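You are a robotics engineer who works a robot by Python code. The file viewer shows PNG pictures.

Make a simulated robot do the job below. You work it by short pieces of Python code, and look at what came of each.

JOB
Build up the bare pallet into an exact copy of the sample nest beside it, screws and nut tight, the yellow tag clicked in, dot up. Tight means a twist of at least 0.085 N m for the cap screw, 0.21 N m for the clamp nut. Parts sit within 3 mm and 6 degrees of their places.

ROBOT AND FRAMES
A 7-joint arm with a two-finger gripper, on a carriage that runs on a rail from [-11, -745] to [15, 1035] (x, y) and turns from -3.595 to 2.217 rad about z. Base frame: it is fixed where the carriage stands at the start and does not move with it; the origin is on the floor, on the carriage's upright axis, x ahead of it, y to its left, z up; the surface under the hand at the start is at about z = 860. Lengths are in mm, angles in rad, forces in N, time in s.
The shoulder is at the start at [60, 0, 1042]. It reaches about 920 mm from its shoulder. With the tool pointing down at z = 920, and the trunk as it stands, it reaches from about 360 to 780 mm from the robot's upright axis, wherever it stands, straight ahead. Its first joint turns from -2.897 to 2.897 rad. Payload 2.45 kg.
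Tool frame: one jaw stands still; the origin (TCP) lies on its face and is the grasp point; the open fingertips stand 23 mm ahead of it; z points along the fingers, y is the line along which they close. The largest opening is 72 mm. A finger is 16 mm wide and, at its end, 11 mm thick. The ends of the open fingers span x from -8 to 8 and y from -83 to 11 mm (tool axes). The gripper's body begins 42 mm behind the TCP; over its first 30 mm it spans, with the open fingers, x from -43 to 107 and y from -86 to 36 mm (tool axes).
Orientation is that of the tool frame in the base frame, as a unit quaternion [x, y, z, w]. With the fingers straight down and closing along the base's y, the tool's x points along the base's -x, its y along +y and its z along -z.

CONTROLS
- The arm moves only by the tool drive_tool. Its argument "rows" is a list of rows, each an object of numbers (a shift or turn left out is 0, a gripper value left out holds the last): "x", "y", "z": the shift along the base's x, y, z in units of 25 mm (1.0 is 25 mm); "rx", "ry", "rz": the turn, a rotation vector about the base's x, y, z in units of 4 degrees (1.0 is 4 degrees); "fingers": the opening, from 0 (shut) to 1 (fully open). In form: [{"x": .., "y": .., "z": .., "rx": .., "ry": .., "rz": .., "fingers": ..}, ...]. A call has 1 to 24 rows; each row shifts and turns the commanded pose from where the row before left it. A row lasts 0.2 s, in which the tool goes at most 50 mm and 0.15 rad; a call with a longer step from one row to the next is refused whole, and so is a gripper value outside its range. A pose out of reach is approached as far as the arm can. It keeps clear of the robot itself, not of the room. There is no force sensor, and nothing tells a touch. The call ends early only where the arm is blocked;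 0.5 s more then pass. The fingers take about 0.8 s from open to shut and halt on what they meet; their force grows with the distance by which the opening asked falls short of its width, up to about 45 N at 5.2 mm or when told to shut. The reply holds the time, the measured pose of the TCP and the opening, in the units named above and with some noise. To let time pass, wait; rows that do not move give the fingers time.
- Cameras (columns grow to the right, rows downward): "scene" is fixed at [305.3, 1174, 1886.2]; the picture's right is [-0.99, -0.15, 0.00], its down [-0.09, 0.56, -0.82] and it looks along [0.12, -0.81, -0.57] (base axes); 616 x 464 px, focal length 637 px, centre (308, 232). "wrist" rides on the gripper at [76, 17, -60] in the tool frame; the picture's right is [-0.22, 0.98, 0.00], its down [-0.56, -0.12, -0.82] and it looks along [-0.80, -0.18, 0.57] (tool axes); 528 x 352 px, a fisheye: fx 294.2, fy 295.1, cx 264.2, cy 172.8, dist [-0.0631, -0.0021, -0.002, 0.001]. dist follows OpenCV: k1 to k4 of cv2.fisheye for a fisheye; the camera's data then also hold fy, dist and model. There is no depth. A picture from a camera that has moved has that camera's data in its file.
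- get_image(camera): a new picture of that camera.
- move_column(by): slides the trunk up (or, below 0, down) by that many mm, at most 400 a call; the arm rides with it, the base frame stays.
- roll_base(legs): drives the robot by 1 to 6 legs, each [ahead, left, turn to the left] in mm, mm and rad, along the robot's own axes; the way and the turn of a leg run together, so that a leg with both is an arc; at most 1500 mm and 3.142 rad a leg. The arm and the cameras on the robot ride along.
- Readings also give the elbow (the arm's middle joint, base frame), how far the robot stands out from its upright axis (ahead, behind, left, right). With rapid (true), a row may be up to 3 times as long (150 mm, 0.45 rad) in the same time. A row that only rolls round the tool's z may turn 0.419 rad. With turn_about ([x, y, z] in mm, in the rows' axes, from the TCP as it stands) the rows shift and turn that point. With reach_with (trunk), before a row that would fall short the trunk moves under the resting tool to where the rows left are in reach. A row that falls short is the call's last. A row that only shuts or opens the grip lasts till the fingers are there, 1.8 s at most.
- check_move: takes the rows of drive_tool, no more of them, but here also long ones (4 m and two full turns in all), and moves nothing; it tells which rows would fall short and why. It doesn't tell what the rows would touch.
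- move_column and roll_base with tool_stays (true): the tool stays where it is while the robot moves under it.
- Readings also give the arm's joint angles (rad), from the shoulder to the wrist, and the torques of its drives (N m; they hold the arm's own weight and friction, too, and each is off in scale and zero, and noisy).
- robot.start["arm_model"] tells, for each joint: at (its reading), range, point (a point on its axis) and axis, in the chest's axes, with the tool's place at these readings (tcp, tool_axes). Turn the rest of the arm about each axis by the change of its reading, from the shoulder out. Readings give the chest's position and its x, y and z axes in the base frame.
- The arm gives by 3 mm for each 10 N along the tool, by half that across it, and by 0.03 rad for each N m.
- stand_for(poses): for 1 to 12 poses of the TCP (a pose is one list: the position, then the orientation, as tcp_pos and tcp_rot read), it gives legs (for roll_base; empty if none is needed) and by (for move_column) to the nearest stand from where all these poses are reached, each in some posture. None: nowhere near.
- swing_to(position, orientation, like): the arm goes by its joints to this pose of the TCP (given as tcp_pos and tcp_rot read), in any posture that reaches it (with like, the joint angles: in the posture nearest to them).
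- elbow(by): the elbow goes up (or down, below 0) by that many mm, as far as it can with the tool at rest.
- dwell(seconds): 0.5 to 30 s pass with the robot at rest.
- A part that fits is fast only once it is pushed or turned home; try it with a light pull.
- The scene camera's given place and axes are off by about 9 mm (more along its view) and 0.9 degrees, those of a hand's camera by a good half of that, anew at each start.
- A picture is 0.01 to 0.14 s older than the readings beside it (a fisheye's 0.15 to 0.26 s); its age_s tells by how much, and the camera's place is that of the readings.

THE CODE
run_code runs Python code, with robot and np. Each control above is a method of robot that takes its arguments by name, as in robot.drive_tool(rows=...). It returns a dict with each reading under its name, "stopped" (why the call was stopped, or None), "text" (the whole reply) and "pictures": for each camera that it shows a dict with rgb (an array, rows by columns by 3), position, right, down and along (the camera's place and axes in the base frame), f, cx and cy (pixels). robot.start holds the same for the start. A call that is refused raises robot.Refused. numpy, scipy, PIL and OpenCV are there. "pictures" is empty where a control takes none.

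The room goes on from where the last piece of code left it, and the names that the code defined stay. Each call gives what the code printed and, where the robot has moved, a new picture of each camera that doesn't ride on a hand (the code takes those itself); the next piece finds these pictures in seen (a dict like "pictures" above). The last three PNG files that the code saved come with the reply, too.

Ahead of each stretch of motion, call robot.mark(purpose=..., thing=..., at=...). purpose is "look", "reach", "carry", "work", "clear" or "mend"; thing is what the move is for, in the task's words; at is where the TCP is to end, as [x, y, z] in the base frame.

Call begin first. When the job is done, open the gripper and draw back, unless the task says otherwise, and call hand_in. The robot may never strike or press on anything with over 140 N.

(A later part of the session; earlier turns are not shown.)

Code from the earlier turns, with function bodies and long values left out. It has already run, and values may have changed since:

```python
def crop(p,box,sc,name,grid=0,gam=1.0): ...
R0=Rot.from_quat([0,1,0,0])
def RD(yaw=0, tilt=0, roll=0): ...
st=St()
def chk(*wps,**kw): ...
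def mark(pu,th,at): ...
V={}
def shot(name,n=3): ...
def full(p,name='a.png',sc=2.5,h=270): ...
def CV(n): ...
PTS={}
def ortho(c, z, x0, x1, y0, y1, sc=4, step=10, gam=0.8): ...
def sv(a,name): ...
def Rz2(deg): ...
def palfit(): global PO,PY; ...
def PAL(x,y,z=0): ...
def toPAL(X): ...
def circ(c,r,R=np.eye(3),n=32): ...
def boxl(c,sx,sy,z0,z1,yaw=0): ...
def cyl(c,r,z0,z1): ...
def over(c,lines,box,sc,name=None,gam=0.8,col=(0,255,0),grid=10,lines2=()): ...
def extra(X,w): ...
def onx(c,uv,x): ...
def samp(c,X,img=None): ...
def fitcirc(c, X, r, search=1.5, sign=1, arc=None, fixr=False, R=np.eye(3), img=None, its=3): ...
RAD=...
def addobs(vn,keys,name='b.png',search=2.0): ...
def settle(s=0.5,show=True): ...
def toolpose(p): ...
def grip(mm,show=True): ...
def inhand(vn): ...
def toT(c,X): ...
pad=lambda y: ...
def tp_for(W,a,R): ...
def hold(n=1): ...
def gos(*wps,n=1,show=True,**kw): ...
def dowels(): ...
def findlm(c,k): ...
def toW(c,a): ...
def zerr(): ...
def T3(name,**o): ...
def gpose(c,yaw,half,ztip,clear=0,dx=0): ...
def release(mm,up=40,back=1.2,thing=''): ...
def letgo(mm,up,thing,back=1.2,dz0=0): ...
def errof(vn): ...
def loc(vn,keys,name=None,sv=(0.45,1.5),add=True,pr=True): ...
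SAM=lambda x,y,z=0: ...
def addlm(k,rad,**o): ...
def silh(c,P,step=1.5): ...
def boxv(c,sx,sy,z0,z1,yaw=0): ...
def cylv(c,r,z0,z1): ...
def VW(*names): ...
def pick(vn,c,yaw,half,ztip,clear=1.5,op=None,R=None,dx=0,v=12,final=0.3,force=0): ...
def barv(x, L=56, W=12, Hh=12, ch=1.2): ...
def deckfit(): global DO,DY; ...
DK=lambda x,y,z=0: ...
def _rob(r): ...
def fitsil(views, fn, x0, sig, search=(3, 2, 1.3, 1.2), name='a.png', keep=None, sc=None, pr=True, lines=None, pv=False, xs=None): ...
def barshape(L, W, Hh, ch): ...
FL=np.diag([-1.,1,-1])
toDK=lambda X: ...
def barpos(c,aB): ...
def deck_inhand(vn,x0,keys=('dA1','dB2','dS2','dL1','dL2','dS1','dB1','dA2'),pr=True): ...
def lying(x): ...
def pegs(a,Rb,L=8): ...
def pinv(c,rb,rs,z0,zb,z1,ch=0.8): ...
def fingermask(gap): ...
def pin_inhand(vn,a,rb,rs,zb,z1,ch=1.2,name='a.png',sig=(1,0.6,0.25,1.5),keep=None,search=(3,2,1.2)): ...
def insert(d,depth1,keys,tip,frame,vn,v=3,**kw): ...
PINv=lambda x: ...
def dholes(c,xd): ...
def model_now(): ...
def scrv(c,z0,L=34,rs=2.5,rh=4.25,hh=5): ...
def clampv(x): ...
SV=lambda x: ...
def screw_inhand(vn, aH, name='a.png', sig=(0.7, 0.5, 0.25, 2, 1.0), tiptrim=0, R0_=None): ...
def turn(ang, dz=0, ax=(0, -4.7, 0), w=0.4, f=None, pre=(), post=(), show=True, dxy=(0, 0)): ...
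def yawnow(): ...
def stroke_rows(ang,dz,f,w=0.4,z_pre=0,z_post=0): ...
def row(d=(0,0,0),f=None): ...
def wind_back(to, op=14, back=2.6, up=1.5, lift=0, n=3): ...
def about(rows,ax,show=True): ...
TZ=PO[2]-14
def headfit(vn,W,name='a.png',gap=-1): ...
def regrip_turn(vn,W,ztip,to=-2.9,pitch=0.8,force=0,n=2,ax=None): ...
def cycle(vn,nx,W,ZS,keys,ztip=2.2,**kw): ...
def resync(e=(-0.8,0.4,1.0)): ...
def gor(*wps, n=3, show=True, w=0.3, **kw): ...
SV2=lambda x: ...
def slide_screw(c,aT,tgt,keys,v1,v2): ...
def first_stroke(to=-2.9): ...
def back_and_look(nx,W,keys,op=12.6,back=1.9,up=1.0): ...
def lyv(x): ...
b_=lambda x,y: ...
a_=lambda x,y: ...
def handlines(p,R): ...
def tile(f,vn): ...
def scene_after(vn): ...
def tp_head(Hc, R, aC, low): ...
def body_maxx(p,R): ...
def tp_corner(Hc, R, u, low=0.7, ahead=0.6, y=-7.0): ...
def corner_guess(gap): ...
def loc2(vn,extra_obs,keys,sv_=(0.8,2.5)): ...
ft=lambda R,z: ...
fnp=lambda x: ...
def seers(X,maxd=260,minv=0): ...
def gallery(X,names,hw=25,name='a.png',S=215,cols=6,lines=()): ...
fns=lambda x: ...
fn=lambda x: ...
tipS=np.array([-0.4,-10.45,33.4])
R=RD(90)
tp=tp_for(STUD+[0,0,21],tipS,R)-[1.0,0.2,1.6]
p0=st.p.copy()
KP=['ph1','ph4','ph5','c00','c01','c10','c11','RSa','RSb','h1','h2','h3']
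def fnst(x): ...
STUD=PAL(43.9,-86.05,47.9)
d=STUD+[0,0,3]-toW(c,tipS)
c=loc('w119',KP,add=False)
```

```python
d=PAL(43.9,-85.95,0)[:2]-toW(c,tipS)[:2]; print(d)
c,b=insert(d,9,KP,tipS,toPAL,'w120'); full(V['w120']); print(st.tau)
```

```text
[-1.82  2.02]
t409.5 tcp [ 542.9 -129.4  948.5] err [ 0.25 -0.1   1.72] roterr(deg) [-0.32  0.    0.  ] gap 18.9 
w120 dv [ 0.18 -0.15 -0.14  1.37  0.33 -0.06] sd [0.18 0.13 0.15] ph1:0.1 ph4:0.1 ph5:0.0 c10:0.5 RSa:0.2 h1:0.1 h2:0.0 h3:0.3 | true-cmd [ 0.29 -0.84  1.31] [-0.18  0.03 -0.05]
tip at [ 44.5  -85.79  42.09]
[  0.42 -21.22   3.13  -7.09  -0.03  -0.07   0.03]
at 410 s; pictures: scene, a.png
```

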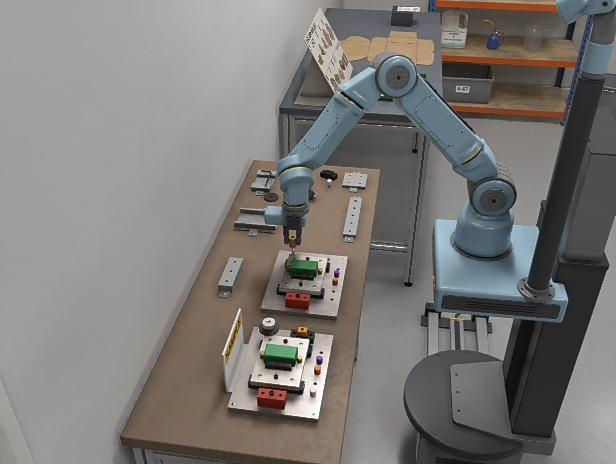

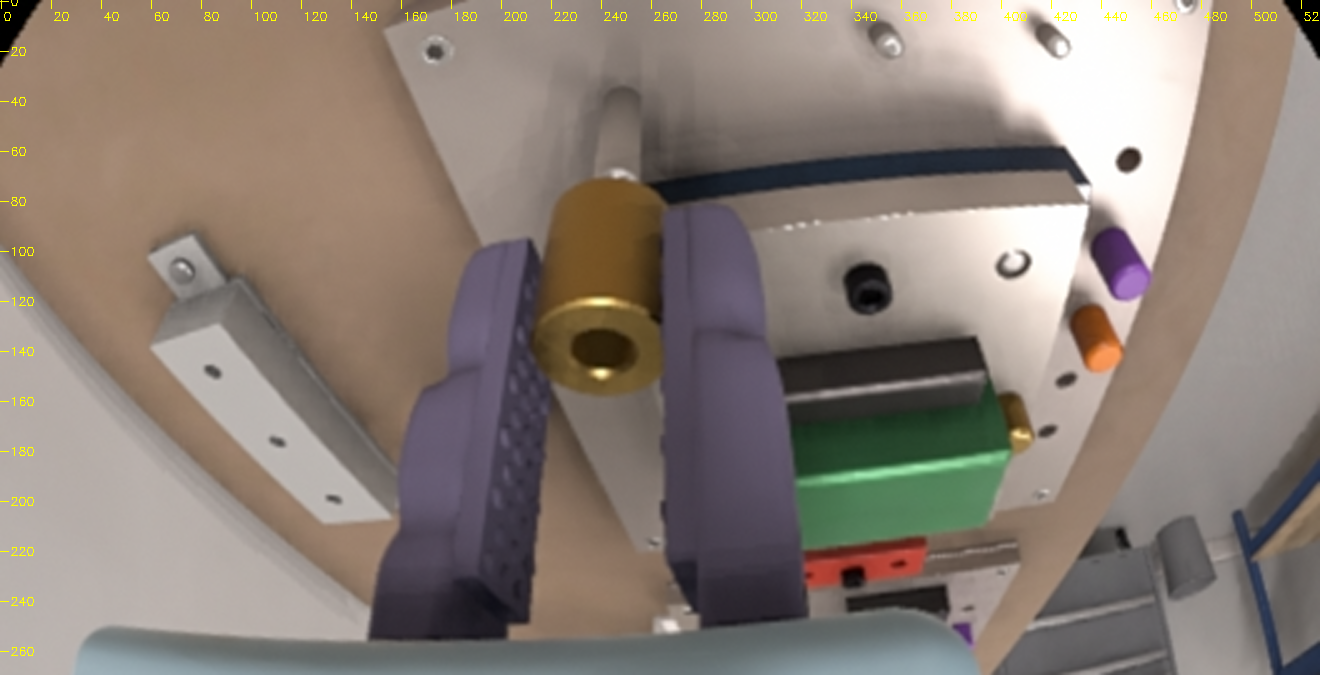

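```python
gos((st.p+[-0.4,-0.1,-36],None,None,8),(st.p+[-0.4,-0.1,-43],None,None,4),n=3)
shot('w121'); c=loc('w121',KP,add=False); print(toPAL(toW(c,tipS)),st.tau); full(V['w121'])
Xw=np.array([672,-441.4,TZ+4]); s=seers(Xw,300); print(s)
gallery(Xw,[k for _,k in s][:18],40,'b.png')
```

```text
t411.8 tcp [ 541.  -129.3  905.7] err [-1.25  0.1   1.92] roterr(deg) [-0.32  0.    0.  ] gap 18.9 
w121 dv [ 0.55  0.08 -0.11  0.66 -0.56 -0.27] sd [0.16 0.11 0.1 ] ph1:0.1 ph5:2.7 c00:0.3 c01:1.0 c10:0.5 h1:0.1 h2:0.1 | true-cmd [ 0.11 -0.2   2.06] [-0.22 -0.06 -0.07]
[ 43.96 -85.29  -0.14] [  0.18 -20.72   3.18  -5.83   0.1    0.01   0.01]
[(163, 'w35'), (178, 'w34'), (183, 'w24'), (184, 'w23'), (189, 'w22'), (193, 'w38'), (197, 'w37'), (203, 'w36'), (215, 'w45'), (217, 'w43'), (219, 'w48'), (221, 'w19'), (221, 'w42'), (223, 'w18'), (223, 'w47'), (225, 'w41'), (226, 'w27'), (228, 'w17'), (228, 'w44'), (229, 'w28'), (232, 'w25'), (240, 'w16'), (255, 'w15'), (279, 'w117')]
at 412 s; pictures: scene, a.png, b.png
```

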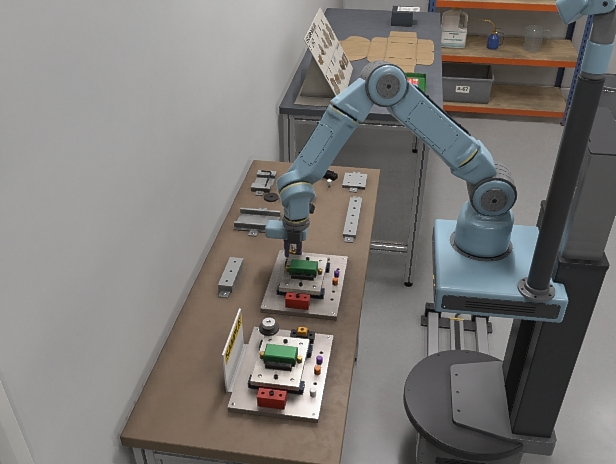

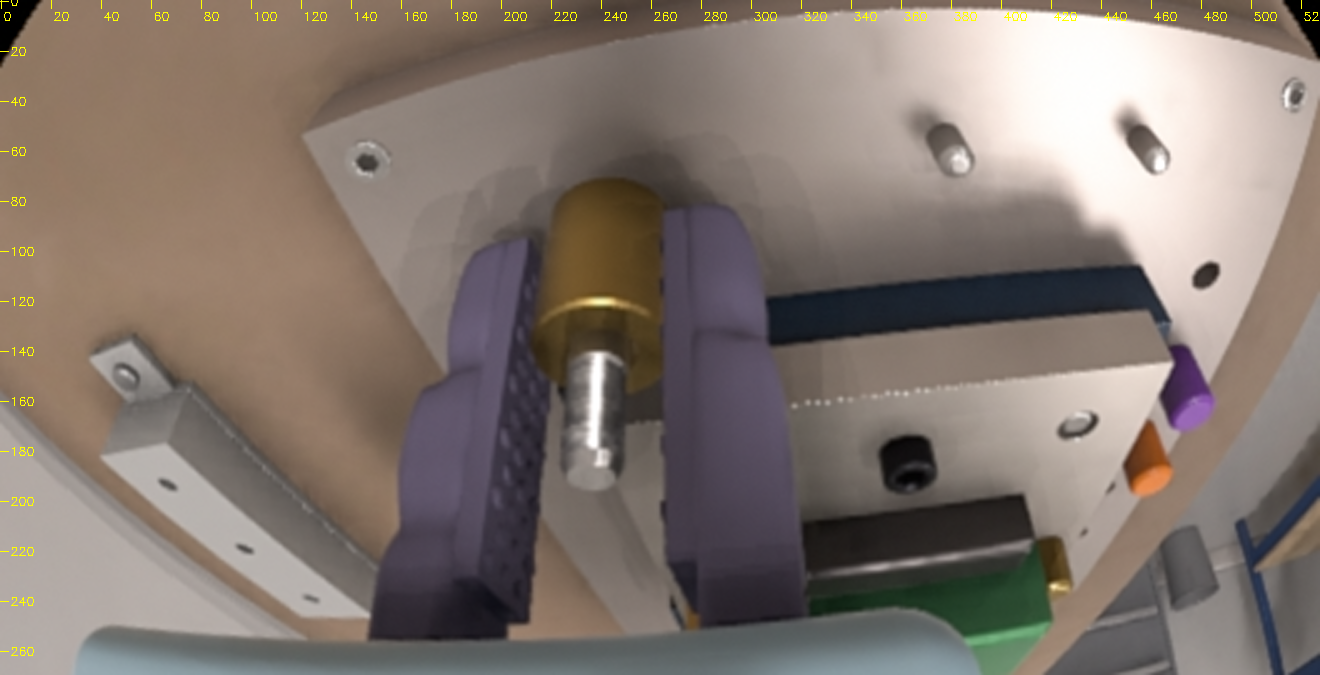

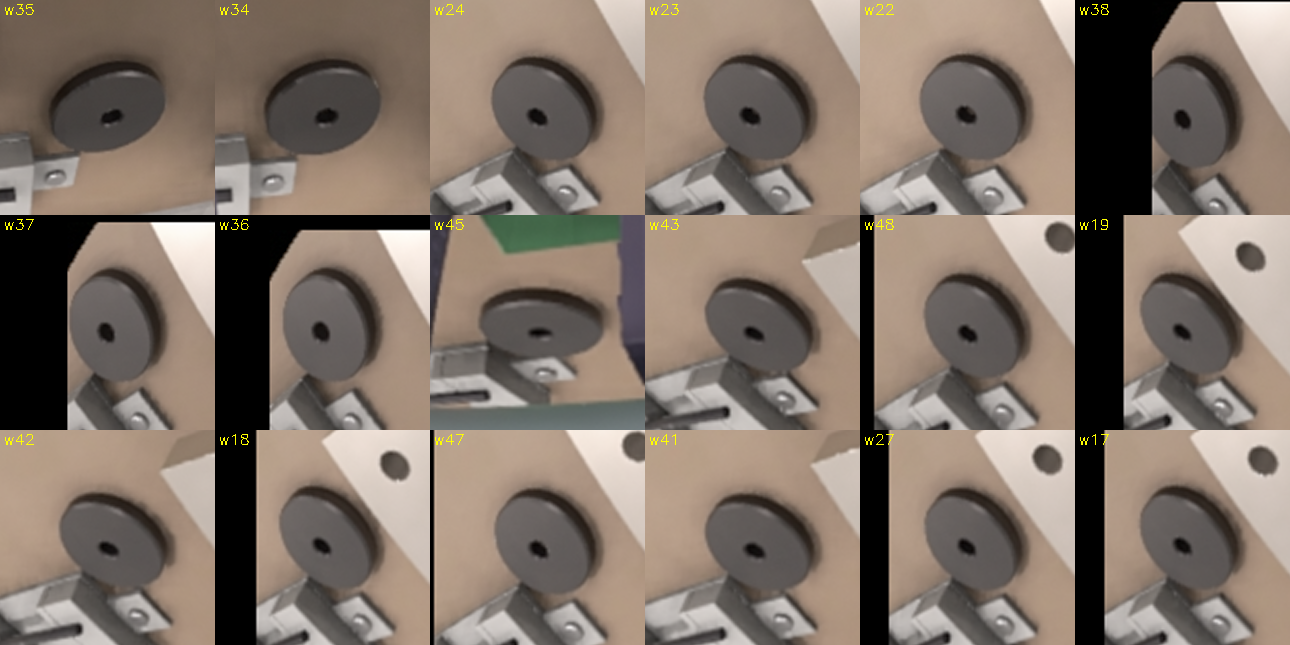

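```python
fnw=lambda x:[cylv(x[:2],x[2],TZ,TZ+x[3])]
xw=fitsil(VW('w35','w34','w24','w22','w45','w42'),fnw,[672,-441.4,22.5,6.5],[2,2,1,1],search=(3,2,1.2))
print(PTS['washer'],RAD['washer'])
sv(np.hstack([ortho(CV(k),z,620,770,-540,-380,sc=4) for k,z in (('w34',TZ),('w22',TZ))]),'b.png')
def fnd(x):
    out=[]
    for xx,yy in((x[0],x[1]),(x[2],x[3])):
        c_=PAL(xx,yy,0); out.append(np.vstack([cylv(c_,x[4],PO[2],PO[2]+x[5]-x[6]),circ([c_[0],c_[1],PO[2]+x[5]],x[4]-x[6],n=24)[:-1]]))
    return out
xd=fitsil(VW('w121','w120','w108','w110'),fnd,[-49,-95.2,-11,-95.2,3,9,1],[1.5,1.5,1.5,1.5,0.4,3,0.2],search=(3,2,1.2),name='c.png')
```

```text
fit [ 673.49 -441.7    22.25    6.92] sd [0.09 0.07 0.07 0.11] rms 0.28
[ 672.76 -441.32  865.34] 3.5
fit [-48.94 -95.01 -10.96 -94.97   2.92   7.07   1.  ] sd [0.13 0.11 0.09 0.13 0.05 0.27 0.2 ] rms 0.18
at 412 s; pictures: a.png, b.png, c.png
```

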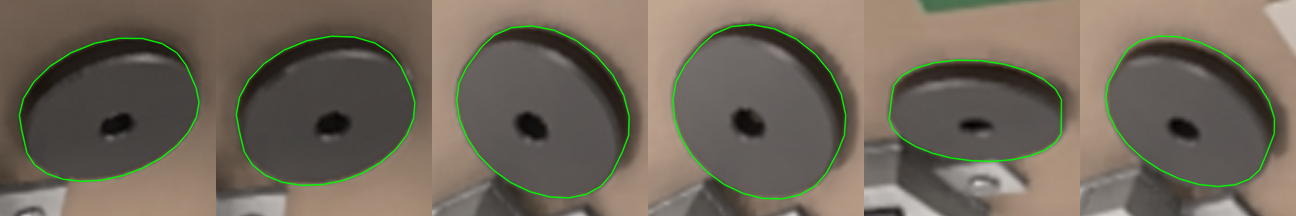

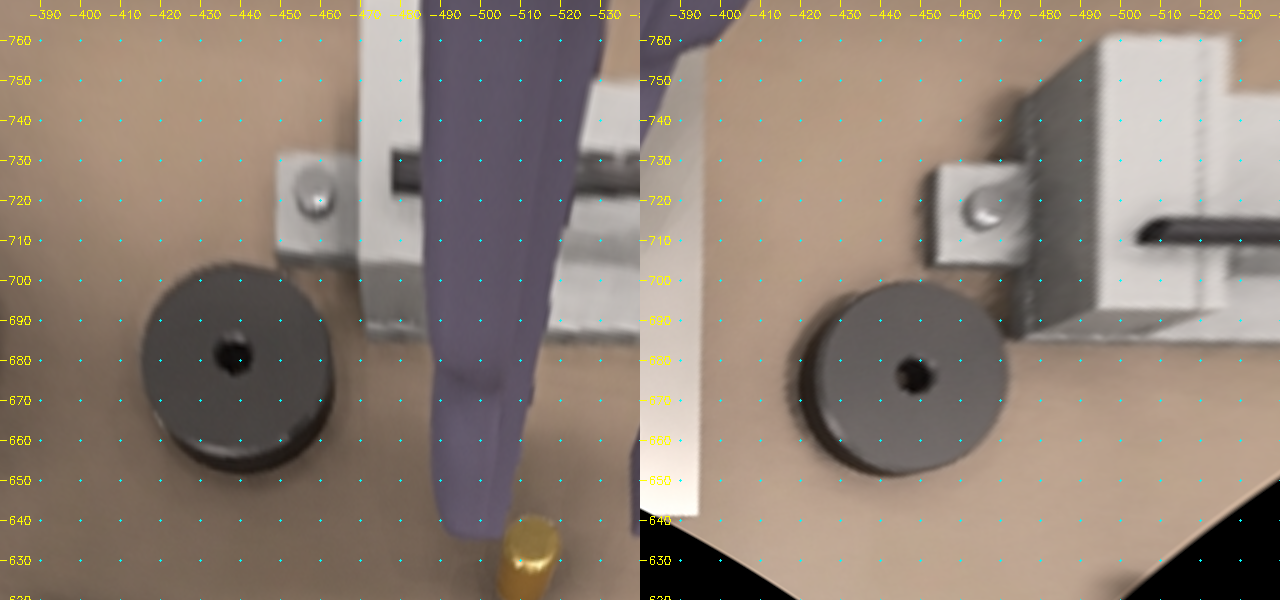

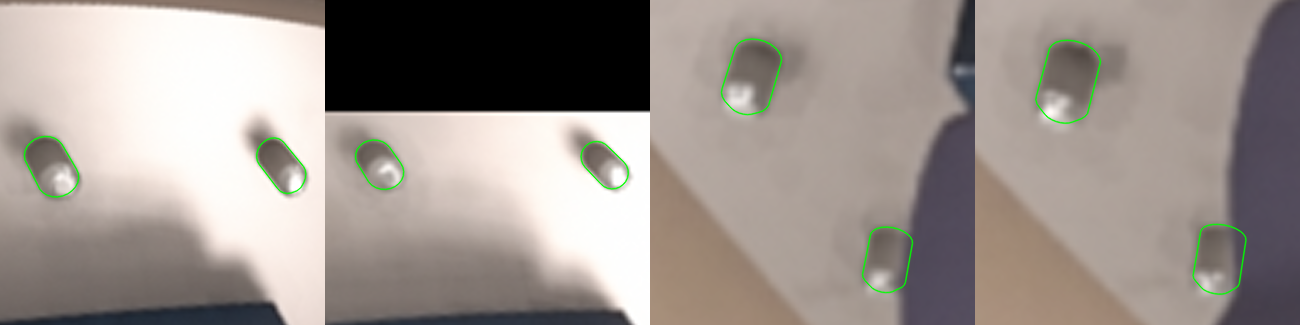

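```python
YW=135; R=RD(YW)
hov=gpose(xw[:2],YW,22.25,TZ+7+14,4)-[0,0,1.5]
chk((hov+[0,0,60],RD(YW)),(hov-[0,0,18],RD(YW)))
letgo(28,52,'brass sleeve',dz0=0.5)
mark('reach','washer',gpose(xw[:2],YW,22.25,TZ+3,0.3))
p0=st.p.copy()
gos((p0+[10,-35,4],RD(96),34/72),([hov[0]-15,hov[1]+45,950],RD(130),53/72),(hov+[0,0,16],R,None,22),(hov,R,None,12),n=3,blend=0.6)
KW=['st1','st2','st3','st4','st5','tag','washer','q1','q2','q3','q4','c00','c10','h1','h2','h3']
shot('w122'); c=loc('w122',KW,'b.png',add=False); full(V['w122'])
```

```text
every row is in reach
t413.9 tcp [ 540.9 -128.1  959.4] err [-0.15  1.3   3.12] roterr(deg) [-0.32 -0.16  0.  ] gap 27.3 
t417.2 tcp [ 654.9 -459.8  901.5] err [0.39 0.88 0.41] roterr(deg) [-0.15 -0.06  0.08] gap 52.8 
w122 dv [ 0.38 -0.76  0.    0.19 -1.46 -0.06] sd [0.1  0.18 0.18] st1:0.4 st2:0.4 tag:0.4 washer:0.1 | true-cmd [ 0.34 -1.25  1.32] [-0.07 -0.18  0.07]
at 417 s; pictures: scene, b.png, a.png
```

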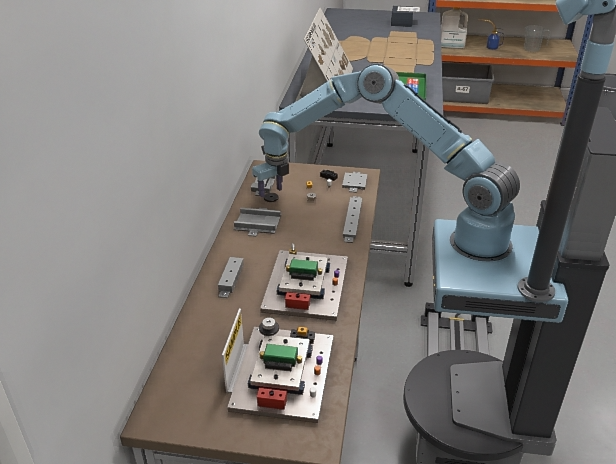

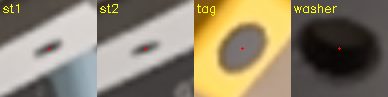

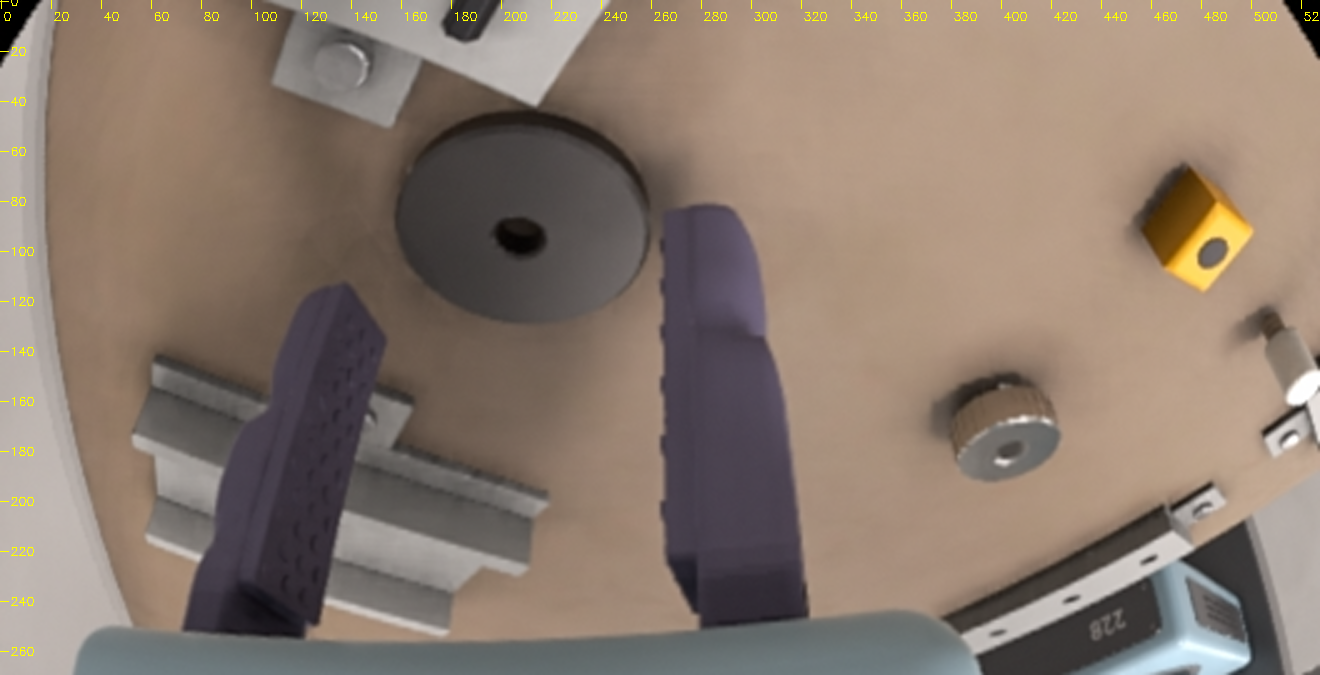

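```python
c=loc('w122',[k for k in KW if k!='washer'],add=False)
xw1=fitsil(VW('w122'),fnw,xw,[2,2,0.5,0.3],search=(3,2,1.2)); print(toT(CV('w122'),np.r_[xw1[:2],TZ]))
print(fitcirc(CV('w122'),[xw1[0],xw1[1],TZ+6.9],4.5,search=1.2))
crop(V['w122'],(360,50,528,210),6,'b.png',20)
```

```text
w122 dv [ 0.51 -0.96 -0.2  -0.52 -0.35 -0.98] sd [0.38 0.2  0.31] st1:0.4 st2:0.3 tag:0.2 | true-cmd [ 0.48 -1.45  1.12] [-0.12 -0.11  0.02]
fit [ 673.16 -441.45   22.5     6.62] sd [0.08 0.14 0.11 0.24] rms 0.26
[ -1.89 -27.48  43.61]
(array([ 672.99, -441.95,  865.49]), np.float64(4.4452843569695), 0.20719890466575802)
at 417 s; pictures: a.png, b.png
```

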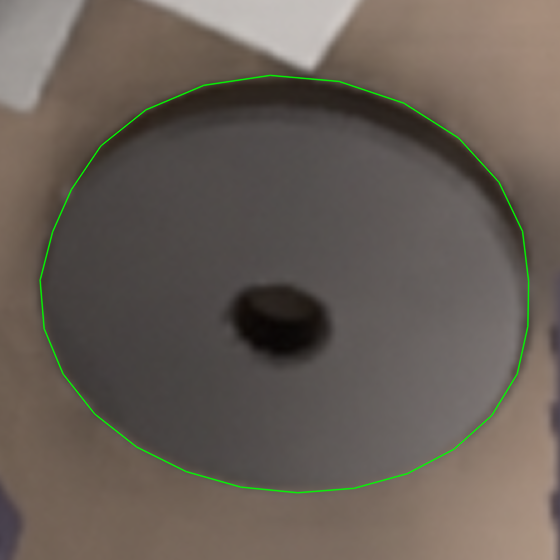

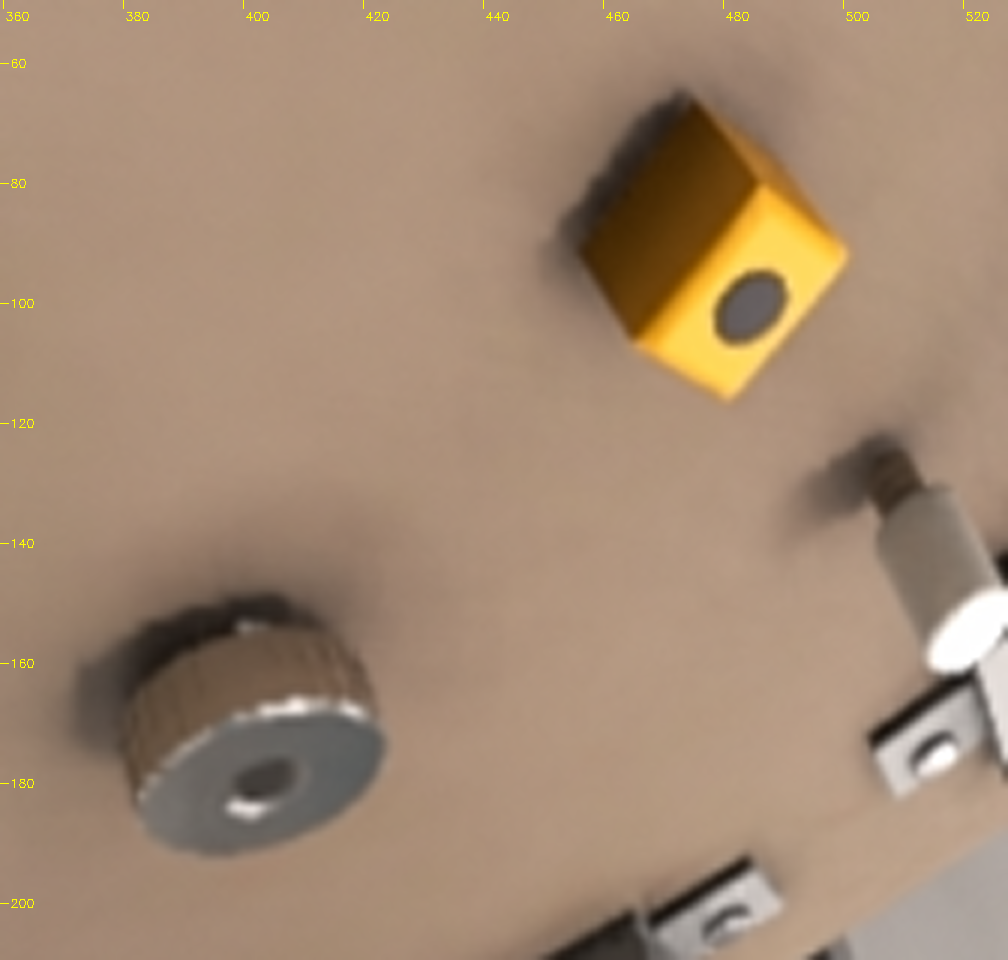

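```python
pick('w122',[673.1,-441.6],YW,22.4,TZ+1.0+1.7,clear=2.0,v=9)
shot('w123'); c=loc('w123',[k for k in KW if k!='washer'],add=False)
a0=toT(c,np.r_[673.1,-441.6,TZ]); print('a0',a0,st.tau)
fn=lambda x:[cylv([0,0],22.45,0,6.8)@FL+x[:3]]
a1=fitsil([(inhand('w123'),st.gap)],fn,[a0[0],-st.gap/2-0.9,a0[2]],[1,0.6,0.6],name='b.png',search=(3,2,1.2),sc=500); full(V['w123'])
print(fitcirc(inhand('w123'),a1-[0,0,6.8],4.5,search=1.2))
```

```text
t419.4 tcp [ 655.6 -455.4  885.7] err [-0.55  1.22  2.52] roterr(deg) [-0.26 -0.02  0.24] gap 44.8 
w123 dv [ 1.14 -1.35 -0.53  0.47 -0.1  -0.36] sd [0.56 0.19 0.36] st1:0.2 tag:0.2 | true-cmd [ 1.03 -1.11  1.92] [-0.22 -0.04  0.12]
a0 [ -0.19 -22.72  26.45] [  0.61 -26.21   4.87  -7.7    0.12  -0.01   0.03]
fit [ -0.06 -23.39  26.63] sd [0.14 0.13 0.21] rms 0.22
(array([ -0.1 , -22.84,  19.83]), np.float64(4.521462328124721), 0.2541388240180002)
at 419 s; pictures: scene, b.png, a.png
```

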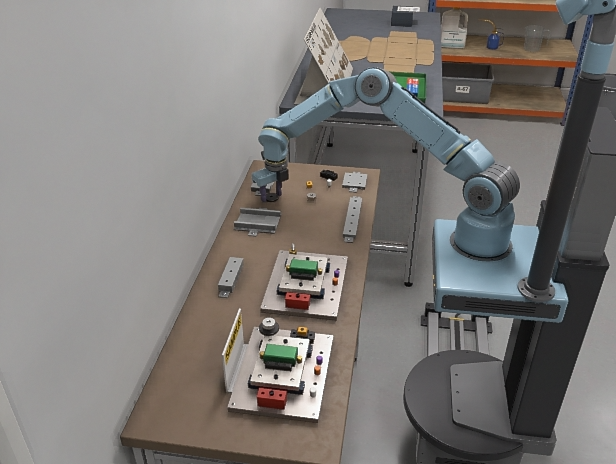

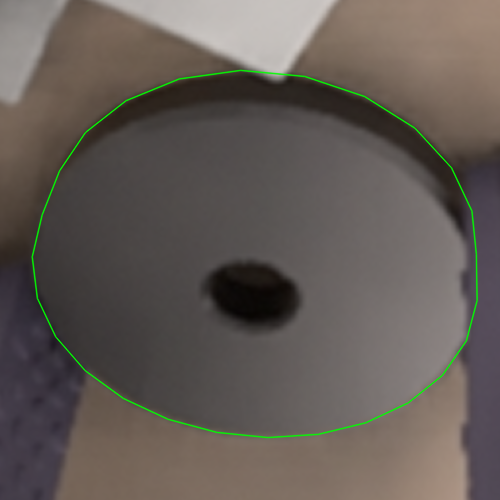

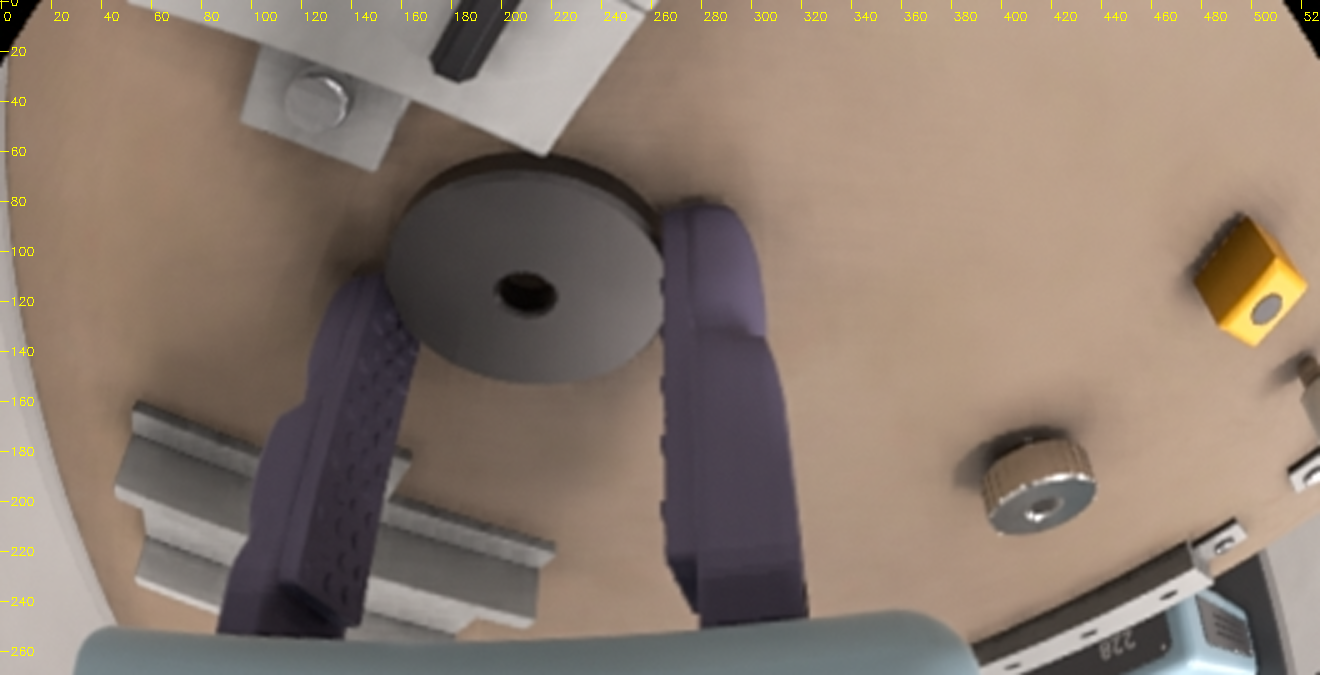

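```python
tipW=np.array([-0.1,-23.15,26.55]); STUD=PAL(43.9,-85.97,47.9)
R=RD(YW); tp=tp_for(STUD+[0,0,5.5],tipW,R)-[0.3,-0.5,1.6]
mark('carry','washer',tp-[0,0,25])
p0=st.p.copy()
gos((p0+[0,0,16],None,None,12),(p0+[-10,25,62],R),(tp+[12,-32,14],R),(tp+[0,0,9],R,None,22),(tp,R,None,10),n=3,blend=0.5)
KP=['ph1','ph4','ph5','c00','c01','c10','c11','RSa','RSb','h1','h2','h3']
shot('w124'); c=loc('w124',KP,'b.png',add=False); print(toPAL(toW(c,tipW))); full(V['w124'])
a2=fitsil([(inhand('w124'),st.gap)],fn,a1,[1,0.6,0.6],name='c.png',search=(2,1.2),sc=400)
```

```text
t422.7 tcp [ 536.3 -143.9  952.5] err [0.13 2.06 1.56] roterr(deg) [-0.26 -0.02  0.23] gap 44.8 
w124 dv [ 0.12 -1.32 -0.54 -0.1   0.3  -0.2 ] sd [0.25 0.15 0.15] ph1:0.1 c00:0.2 RSa:0.1 h1:0.2 h2:0.1 h3:0.1 | true-cmd [ 0.56 -0.49  1.47] [-0.18 -0.01  0.14]
[ 44.12 -86.    53.22]
fit [  0.15 -23.34  26.41] sd [0.14 0.11 0.17] rms 0.22
at 423 s; pictures: scene, b.png, a.png, c.png
```

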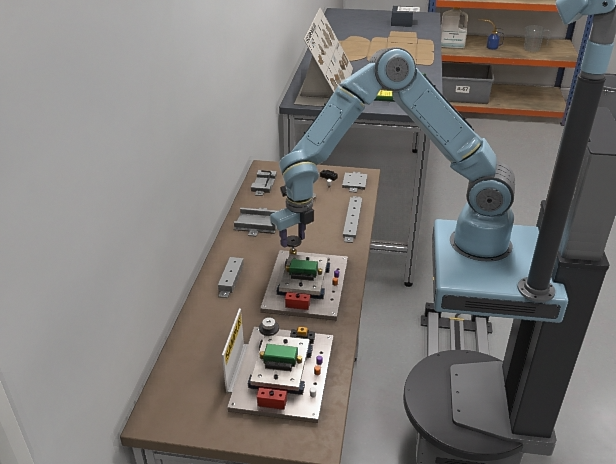

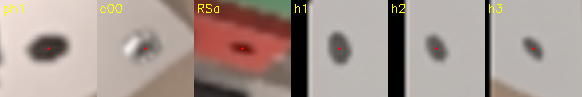

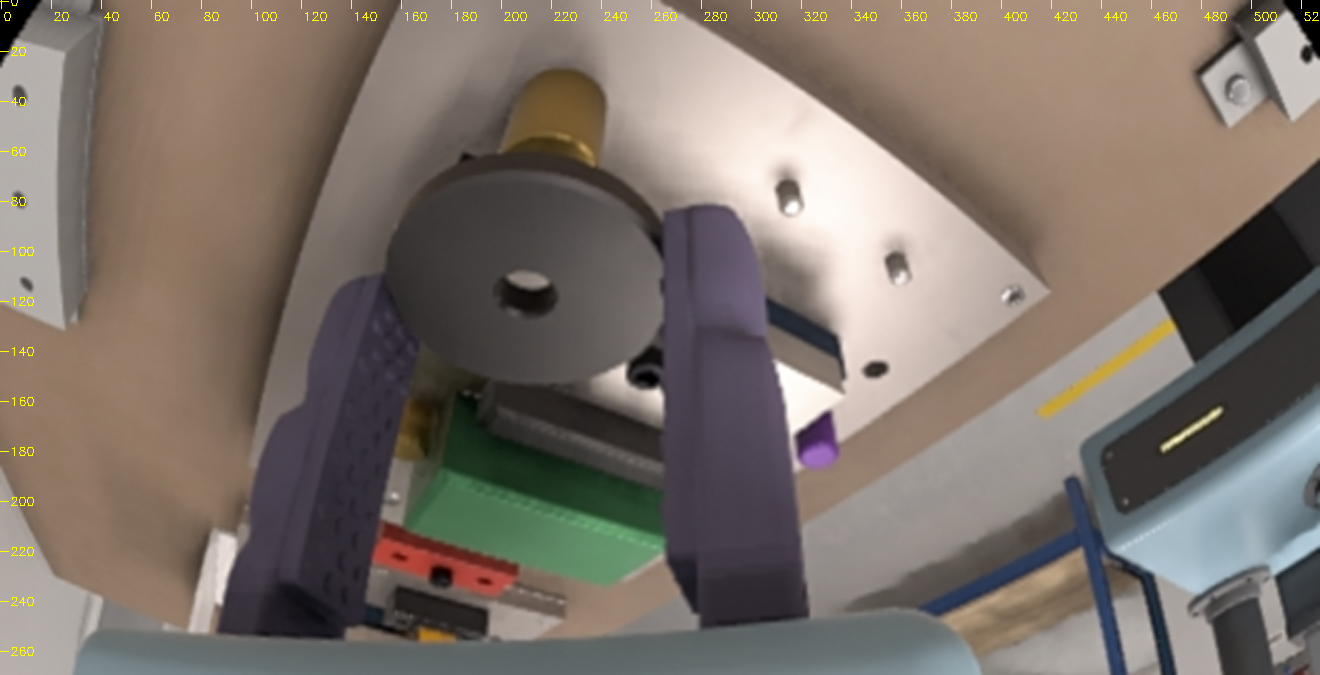

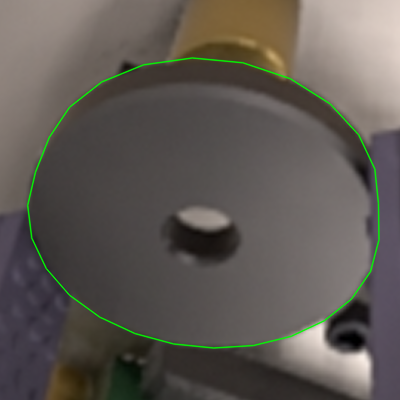

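```python
tipW=np.array([0.0,-23.2,26.5])
d=STUD[:2]-toW(c,tipW)[:2]; print(d)
c,b=insert(d,10,KP,tipW,toPAL,'w125'); full(V['w125']); print(st.tau)
```

```text
[-0.33  0.07]
t424.4 tcp [ 536.3 -144.8  941.9] err [0.45 1.09 0.96] roterr(deg) [-0.26 -0.02  0.23] gap 44.8 
w125 dv [-0.03 -1.16  0.13 -0.3   0.23 -0.48] sd [0.28 0.2  0.2 ] ph1:0.2 c00:0.3 h3:0.1 | true-cmd [ 0.93 -0.91  1.62] [-0.22 -0.08  0.09]
tip at [ 44.32 -86.41  43.42]
[  0.21 -21.14   4.37  -7.18   0.    -0.07  -0.06]
at 424 s; pictures: scene, a.png
```

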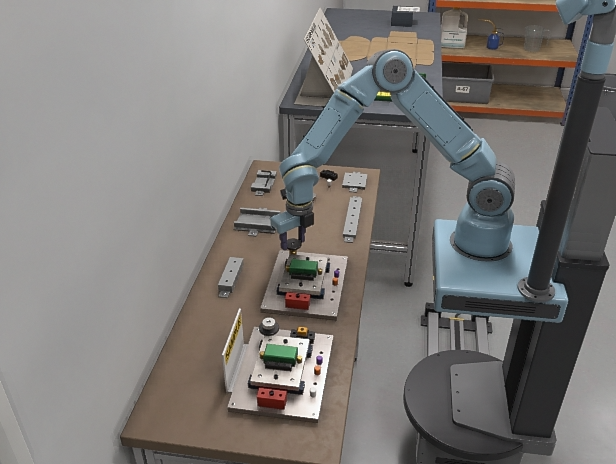

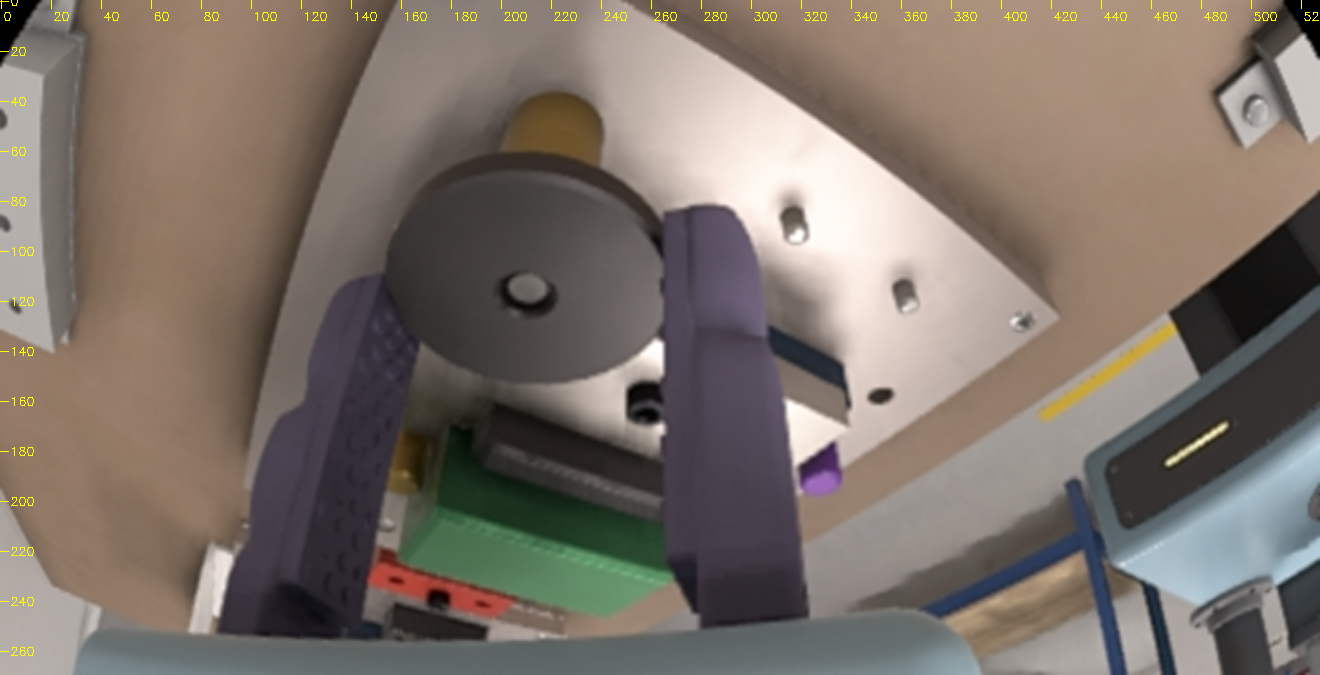

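```python
gos((st.p+[-0.3,0.3,-16.0],None,None,5),n=3)
shot('w126'); c=loc('w126',KP,add=False); print(toPAL(toW(c,tipW)),st.tau); full(V['w126'])
Xn=np.array([549.7,-454,TZ+8]); s=seers(Xn,230); print(s)
gallery(Xn,[k for _,k in s][:18],22,'b.png')
Xn2=SAM(43.9,-86,42); s2=seers(Xn2,330); print(s2)
gallery(Xn2,[k for _,k in s2][:12],35,'c.png')
```

```text
t426.1 tcp [ 536.8 -145.1  927.6] err [1.25 0.49 2.66] roterr(deg) [-0.15 -0.06  0.08] gap 44.8 
w126 dv [ 0.06 -0.23 -0.21  0.09 -0.34  0.44] sd [0.34 0.28 0.3 ] ph1:0.1 c00:0.5 | true-cmd [ 0.52 -0.92  2.18] [-0.14 -0.16  0.11]
[ 43.64 -86.09  28.03] [  1.11 -20.27   4.1   -5.7   -0.04   0.16  -0.01]
[(141, 'w16'), (147, 'w45'), (162, 'w15'), (166, 'w44'), (180, 'w123'), (185, 'w107'), (188, 'w122'), (189, 'w117'), (199, 'w106'), (206, 'w116'), (223, 'w11')]
[(161, 'w63'), (163, 'w62'), (167, 'w61'), (171, 'w68'), (181, 'w67'), (188, 'w66'), (255, 'w3'), (264, 'w2')]
at 426 s; pictures: scene, a.png, b.png, c.png
```

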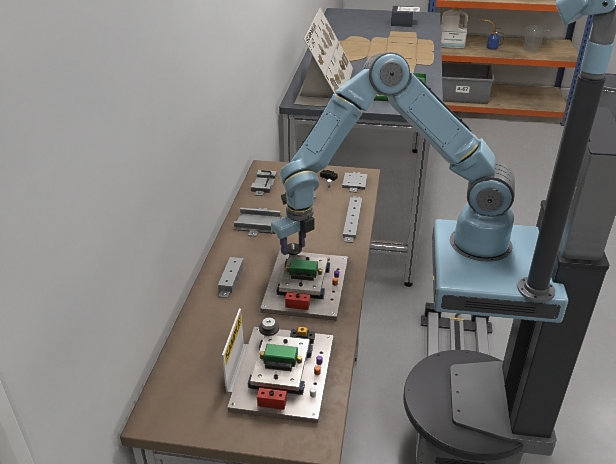

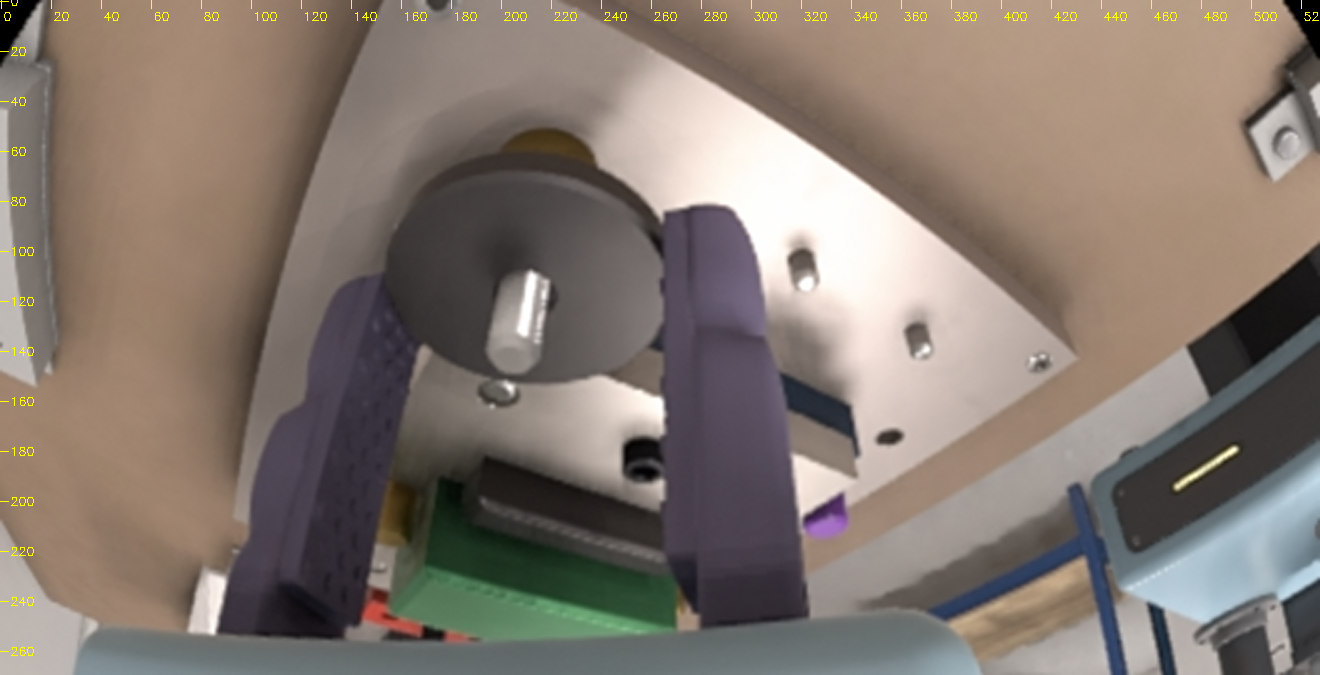

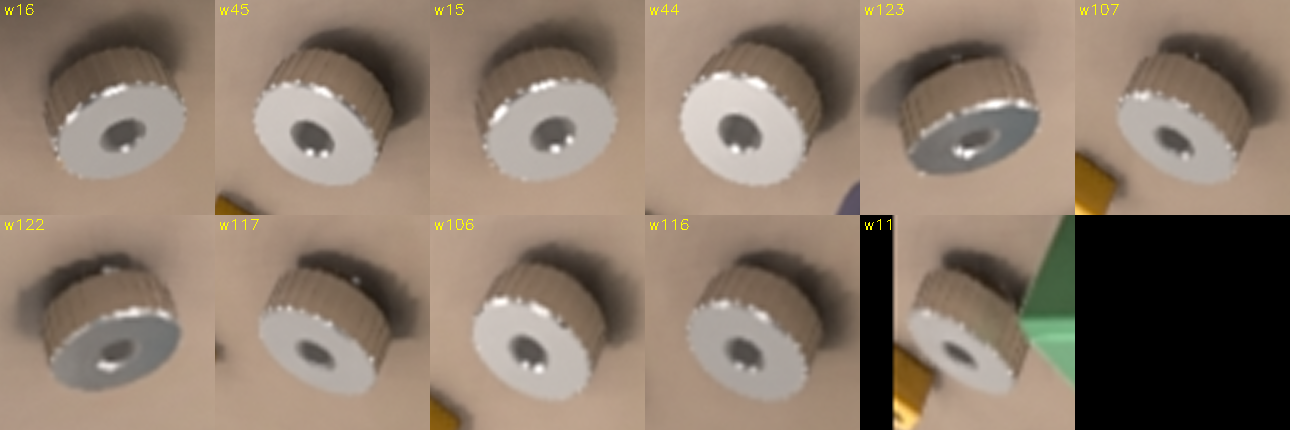

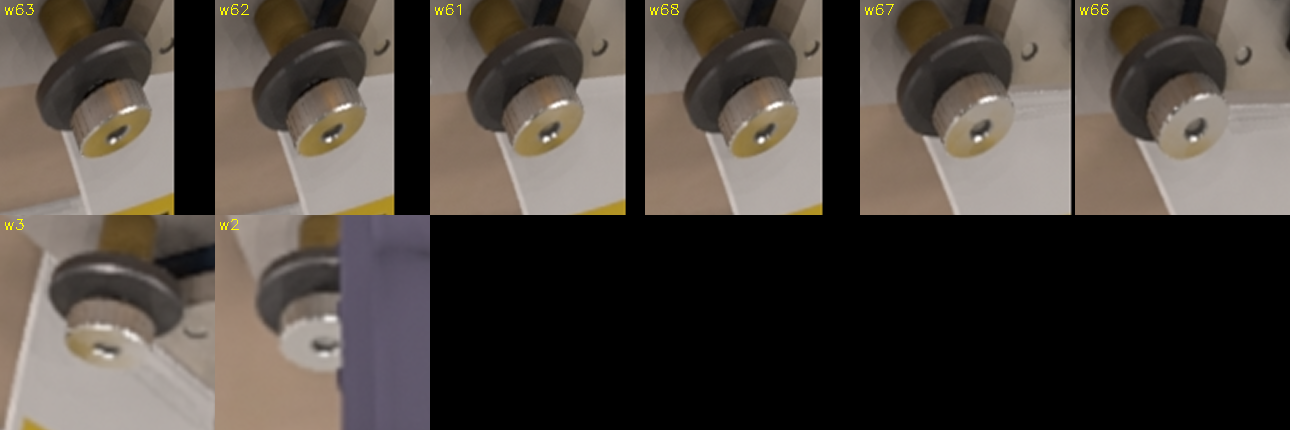

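```python
fnn=lambda x:[np.vstack([cylv(x[:2],x[2],TZ+x[3],TZ+x[4]-0.5),circ([x[0],x[1],TZ+x[4]],x[2]-0.5,n=24)[:-1]])]
xn=fitsil(VW('w16','w45','w15','w44','w122','w106','w116'),fnn,[549.7,-454,14,4,16],[2,2,1,2,2],search=(3,2,1.2))
def fnsn(x):
    c_=SAM(x[0],x[1],0); return [np.vstack([cylv(c_,xn[2],c_[2]+x[2]-(xn[4]-xn[3]),c_[2]+x[2]-0.5),circ([c_[0],c_[1],c_[2]+x[2]],xn[2]-0.5,n=24)[:-1]]),cylv(c_,22.45,c_[2]+x[3]-6.8,c_[2]+x[3])]
xsn=fitsil(VW('w63','w61','w67','w66','w3'),fnsn,[43.9,-86,51,35],[1,1,2,2],search=(3,2,1.2),name='b.png')
```

```text
fit [ 550.11 -454.09   14.08    5.12   15.02] sd [0.07 0.07 0.06 0.1  0.09] rms 0.25
fit [ 43.68 -86.01  50.65  35.35] sd [0.23 0.18 0.14 0.18] rms 0.23
at 426 s; pictures: a.png, b.png
```

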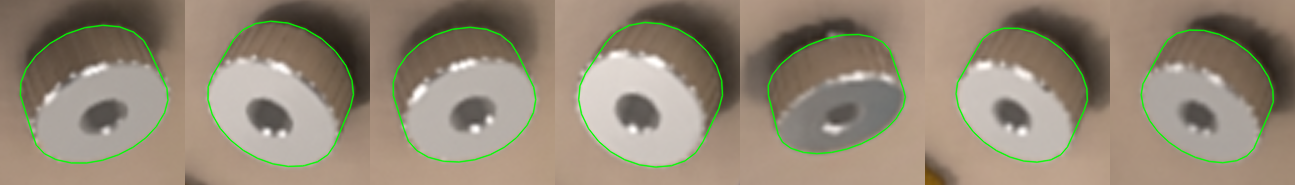

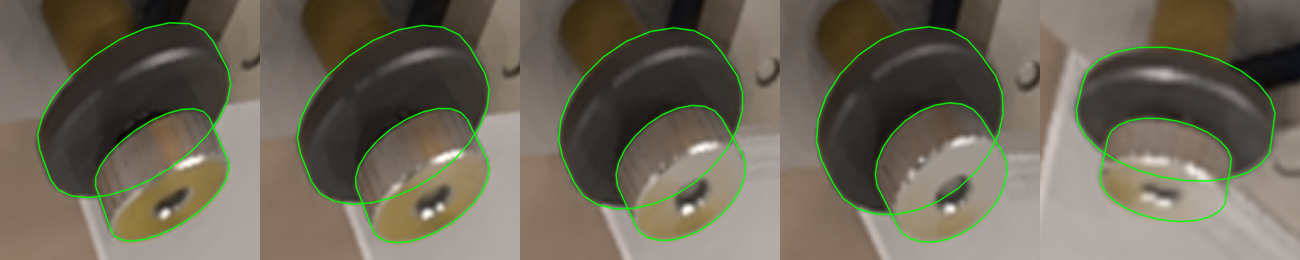

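```python
am=robot.start['arm_model']; 
try: print([j['range'] for j in am['joints']])
except Exception as e: print(am)
print(st.q, np.degrees((st.R*R0.inv()).as_rotvec()))
YN=170
hov=gpose(xn[:2],YN,14,TZ+15+13,4)-[0.3,-0.5,1.7]
chk((st.p+[0,0,40],RD(YW)),(hov+[0,0,40],RD(YN)),(hov-[0,0,25],RD(YN)))
```

```text
{'at': [0.91909, 0.2241, 0.17296, 1.84307, -0.39619, 1.2692, -1.08263], 'range': [[-2.86234, 2.86234], [-1.46608, 2.05949], [-2.56563, 2.56563], [0.03491, 2.56563], [-2.86234, 2.86234], [-2.86234, 2.86234], [-3.00197, 3.00197]], 'point': [[60.0, 0.0, -168.4], [60.0, 0.0, 0.0], [76.4, -21.5, 118.7], [142.2, -96.9, 387.4], [222.7, -171.1, 372.0], [367.4, -300.6, 267.7], [367.4, -300.6, 197.7]], 'axis': [[0.0, 0.0, -1.0], [0.7951, 0.6065, 0.0], [0.1347, -0.1766, 0.975], [0.6814, 0.7309, 0.0382], [0.6567, -0.5874, -0.473], [0.7648, 0.4062, -0.5002], [0.0, 0.0001, -1.0]], 'slides': [False, False, False, False, False, False, False], 'tcp': [367.4, -300.6, 86.1], 'tool_axes': [[-1.0, 0.0001, 0.0], [0.0001, 1.0, 0.0001], [0.0, 0.0001, -1.0]]}
[ 0.13  0.72  0.58  1.86 -0.79  0.86 -1.81] [  0.   0. 135.]
every row is in reach
at 426 s; pictures: scene
```

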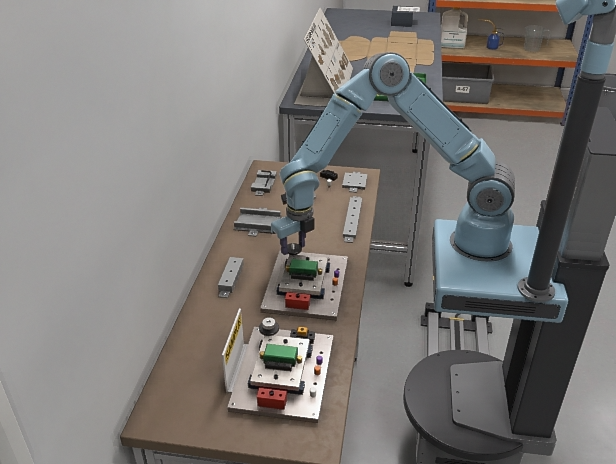

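```python
YN=145; R=RD(YN)
hov=gpose(xn[:2],YN,14,TZ+15+13,4)-[0.3,-0.7,1.7]
letgo(51,30,'washer',dz0=0.5)
mark('reach','clamp nut',gpose(xn[:2],YN,14,TZ+4.7,0.3))
p0=st.p.copy()
gos((p0+[0,-35,2],RD(136),48/72),([hov[0],hov[1]+45,938],R,37/72),(hov+[0,0,12],R,None,22),(hov,R,None,12),n=3,blend=0.6)
KW=['st1','st2','st3','st4','st5','tag','q1','q2','q3','q4','c00','c10','h1','h2','h3','hold_a']
shot('w127'); c=loc('w127',KW,'b.png',add=False); full(V['w127']); print(st.q)
xn1=fitsil(VW('w127'),fnn,xn,[2,2,0.1,0.3,0.3],search=(4,3,2,1.2),name='c.png'); print(toT(c,np.r_[xn1[:2],TZ]))
```

```text
t427.9 tcp [ 534.2 -144.6  956.3] err [-0.5   1.84  0.86] roterr(deg) [-0.15 -0.06  0.08] gap 51.0 
t431.0 tcp [ 538.2 -468.8  910.6] err [-0.95 -0.17  2.71] roterr(deg) [-0.1  -0.33  0.31] gap 37.3 
w127 dv [-0.01 -0.7   0.04 -1.31  0.57 -2.13] sd [0.26 0.25 0.22] st1:0.2 q1:0.2 q4:0.1 c10:0.9 | true-cmd [-0.63 -1.6   2.05] [-0.28 -0.35  0.08]
[ 0.77  0.78  0.58  1.79 -0.84  0.87 -2.62]
fit [ 549.46 -453.14   14.01    5.11   14.95] sd [0.13 0.19 0.07 0.27 0.24] rms 0.22
[ -1.22 -20.31  51.33]
at 431 s; pictures: scene, b.png, a.png, c.png
```

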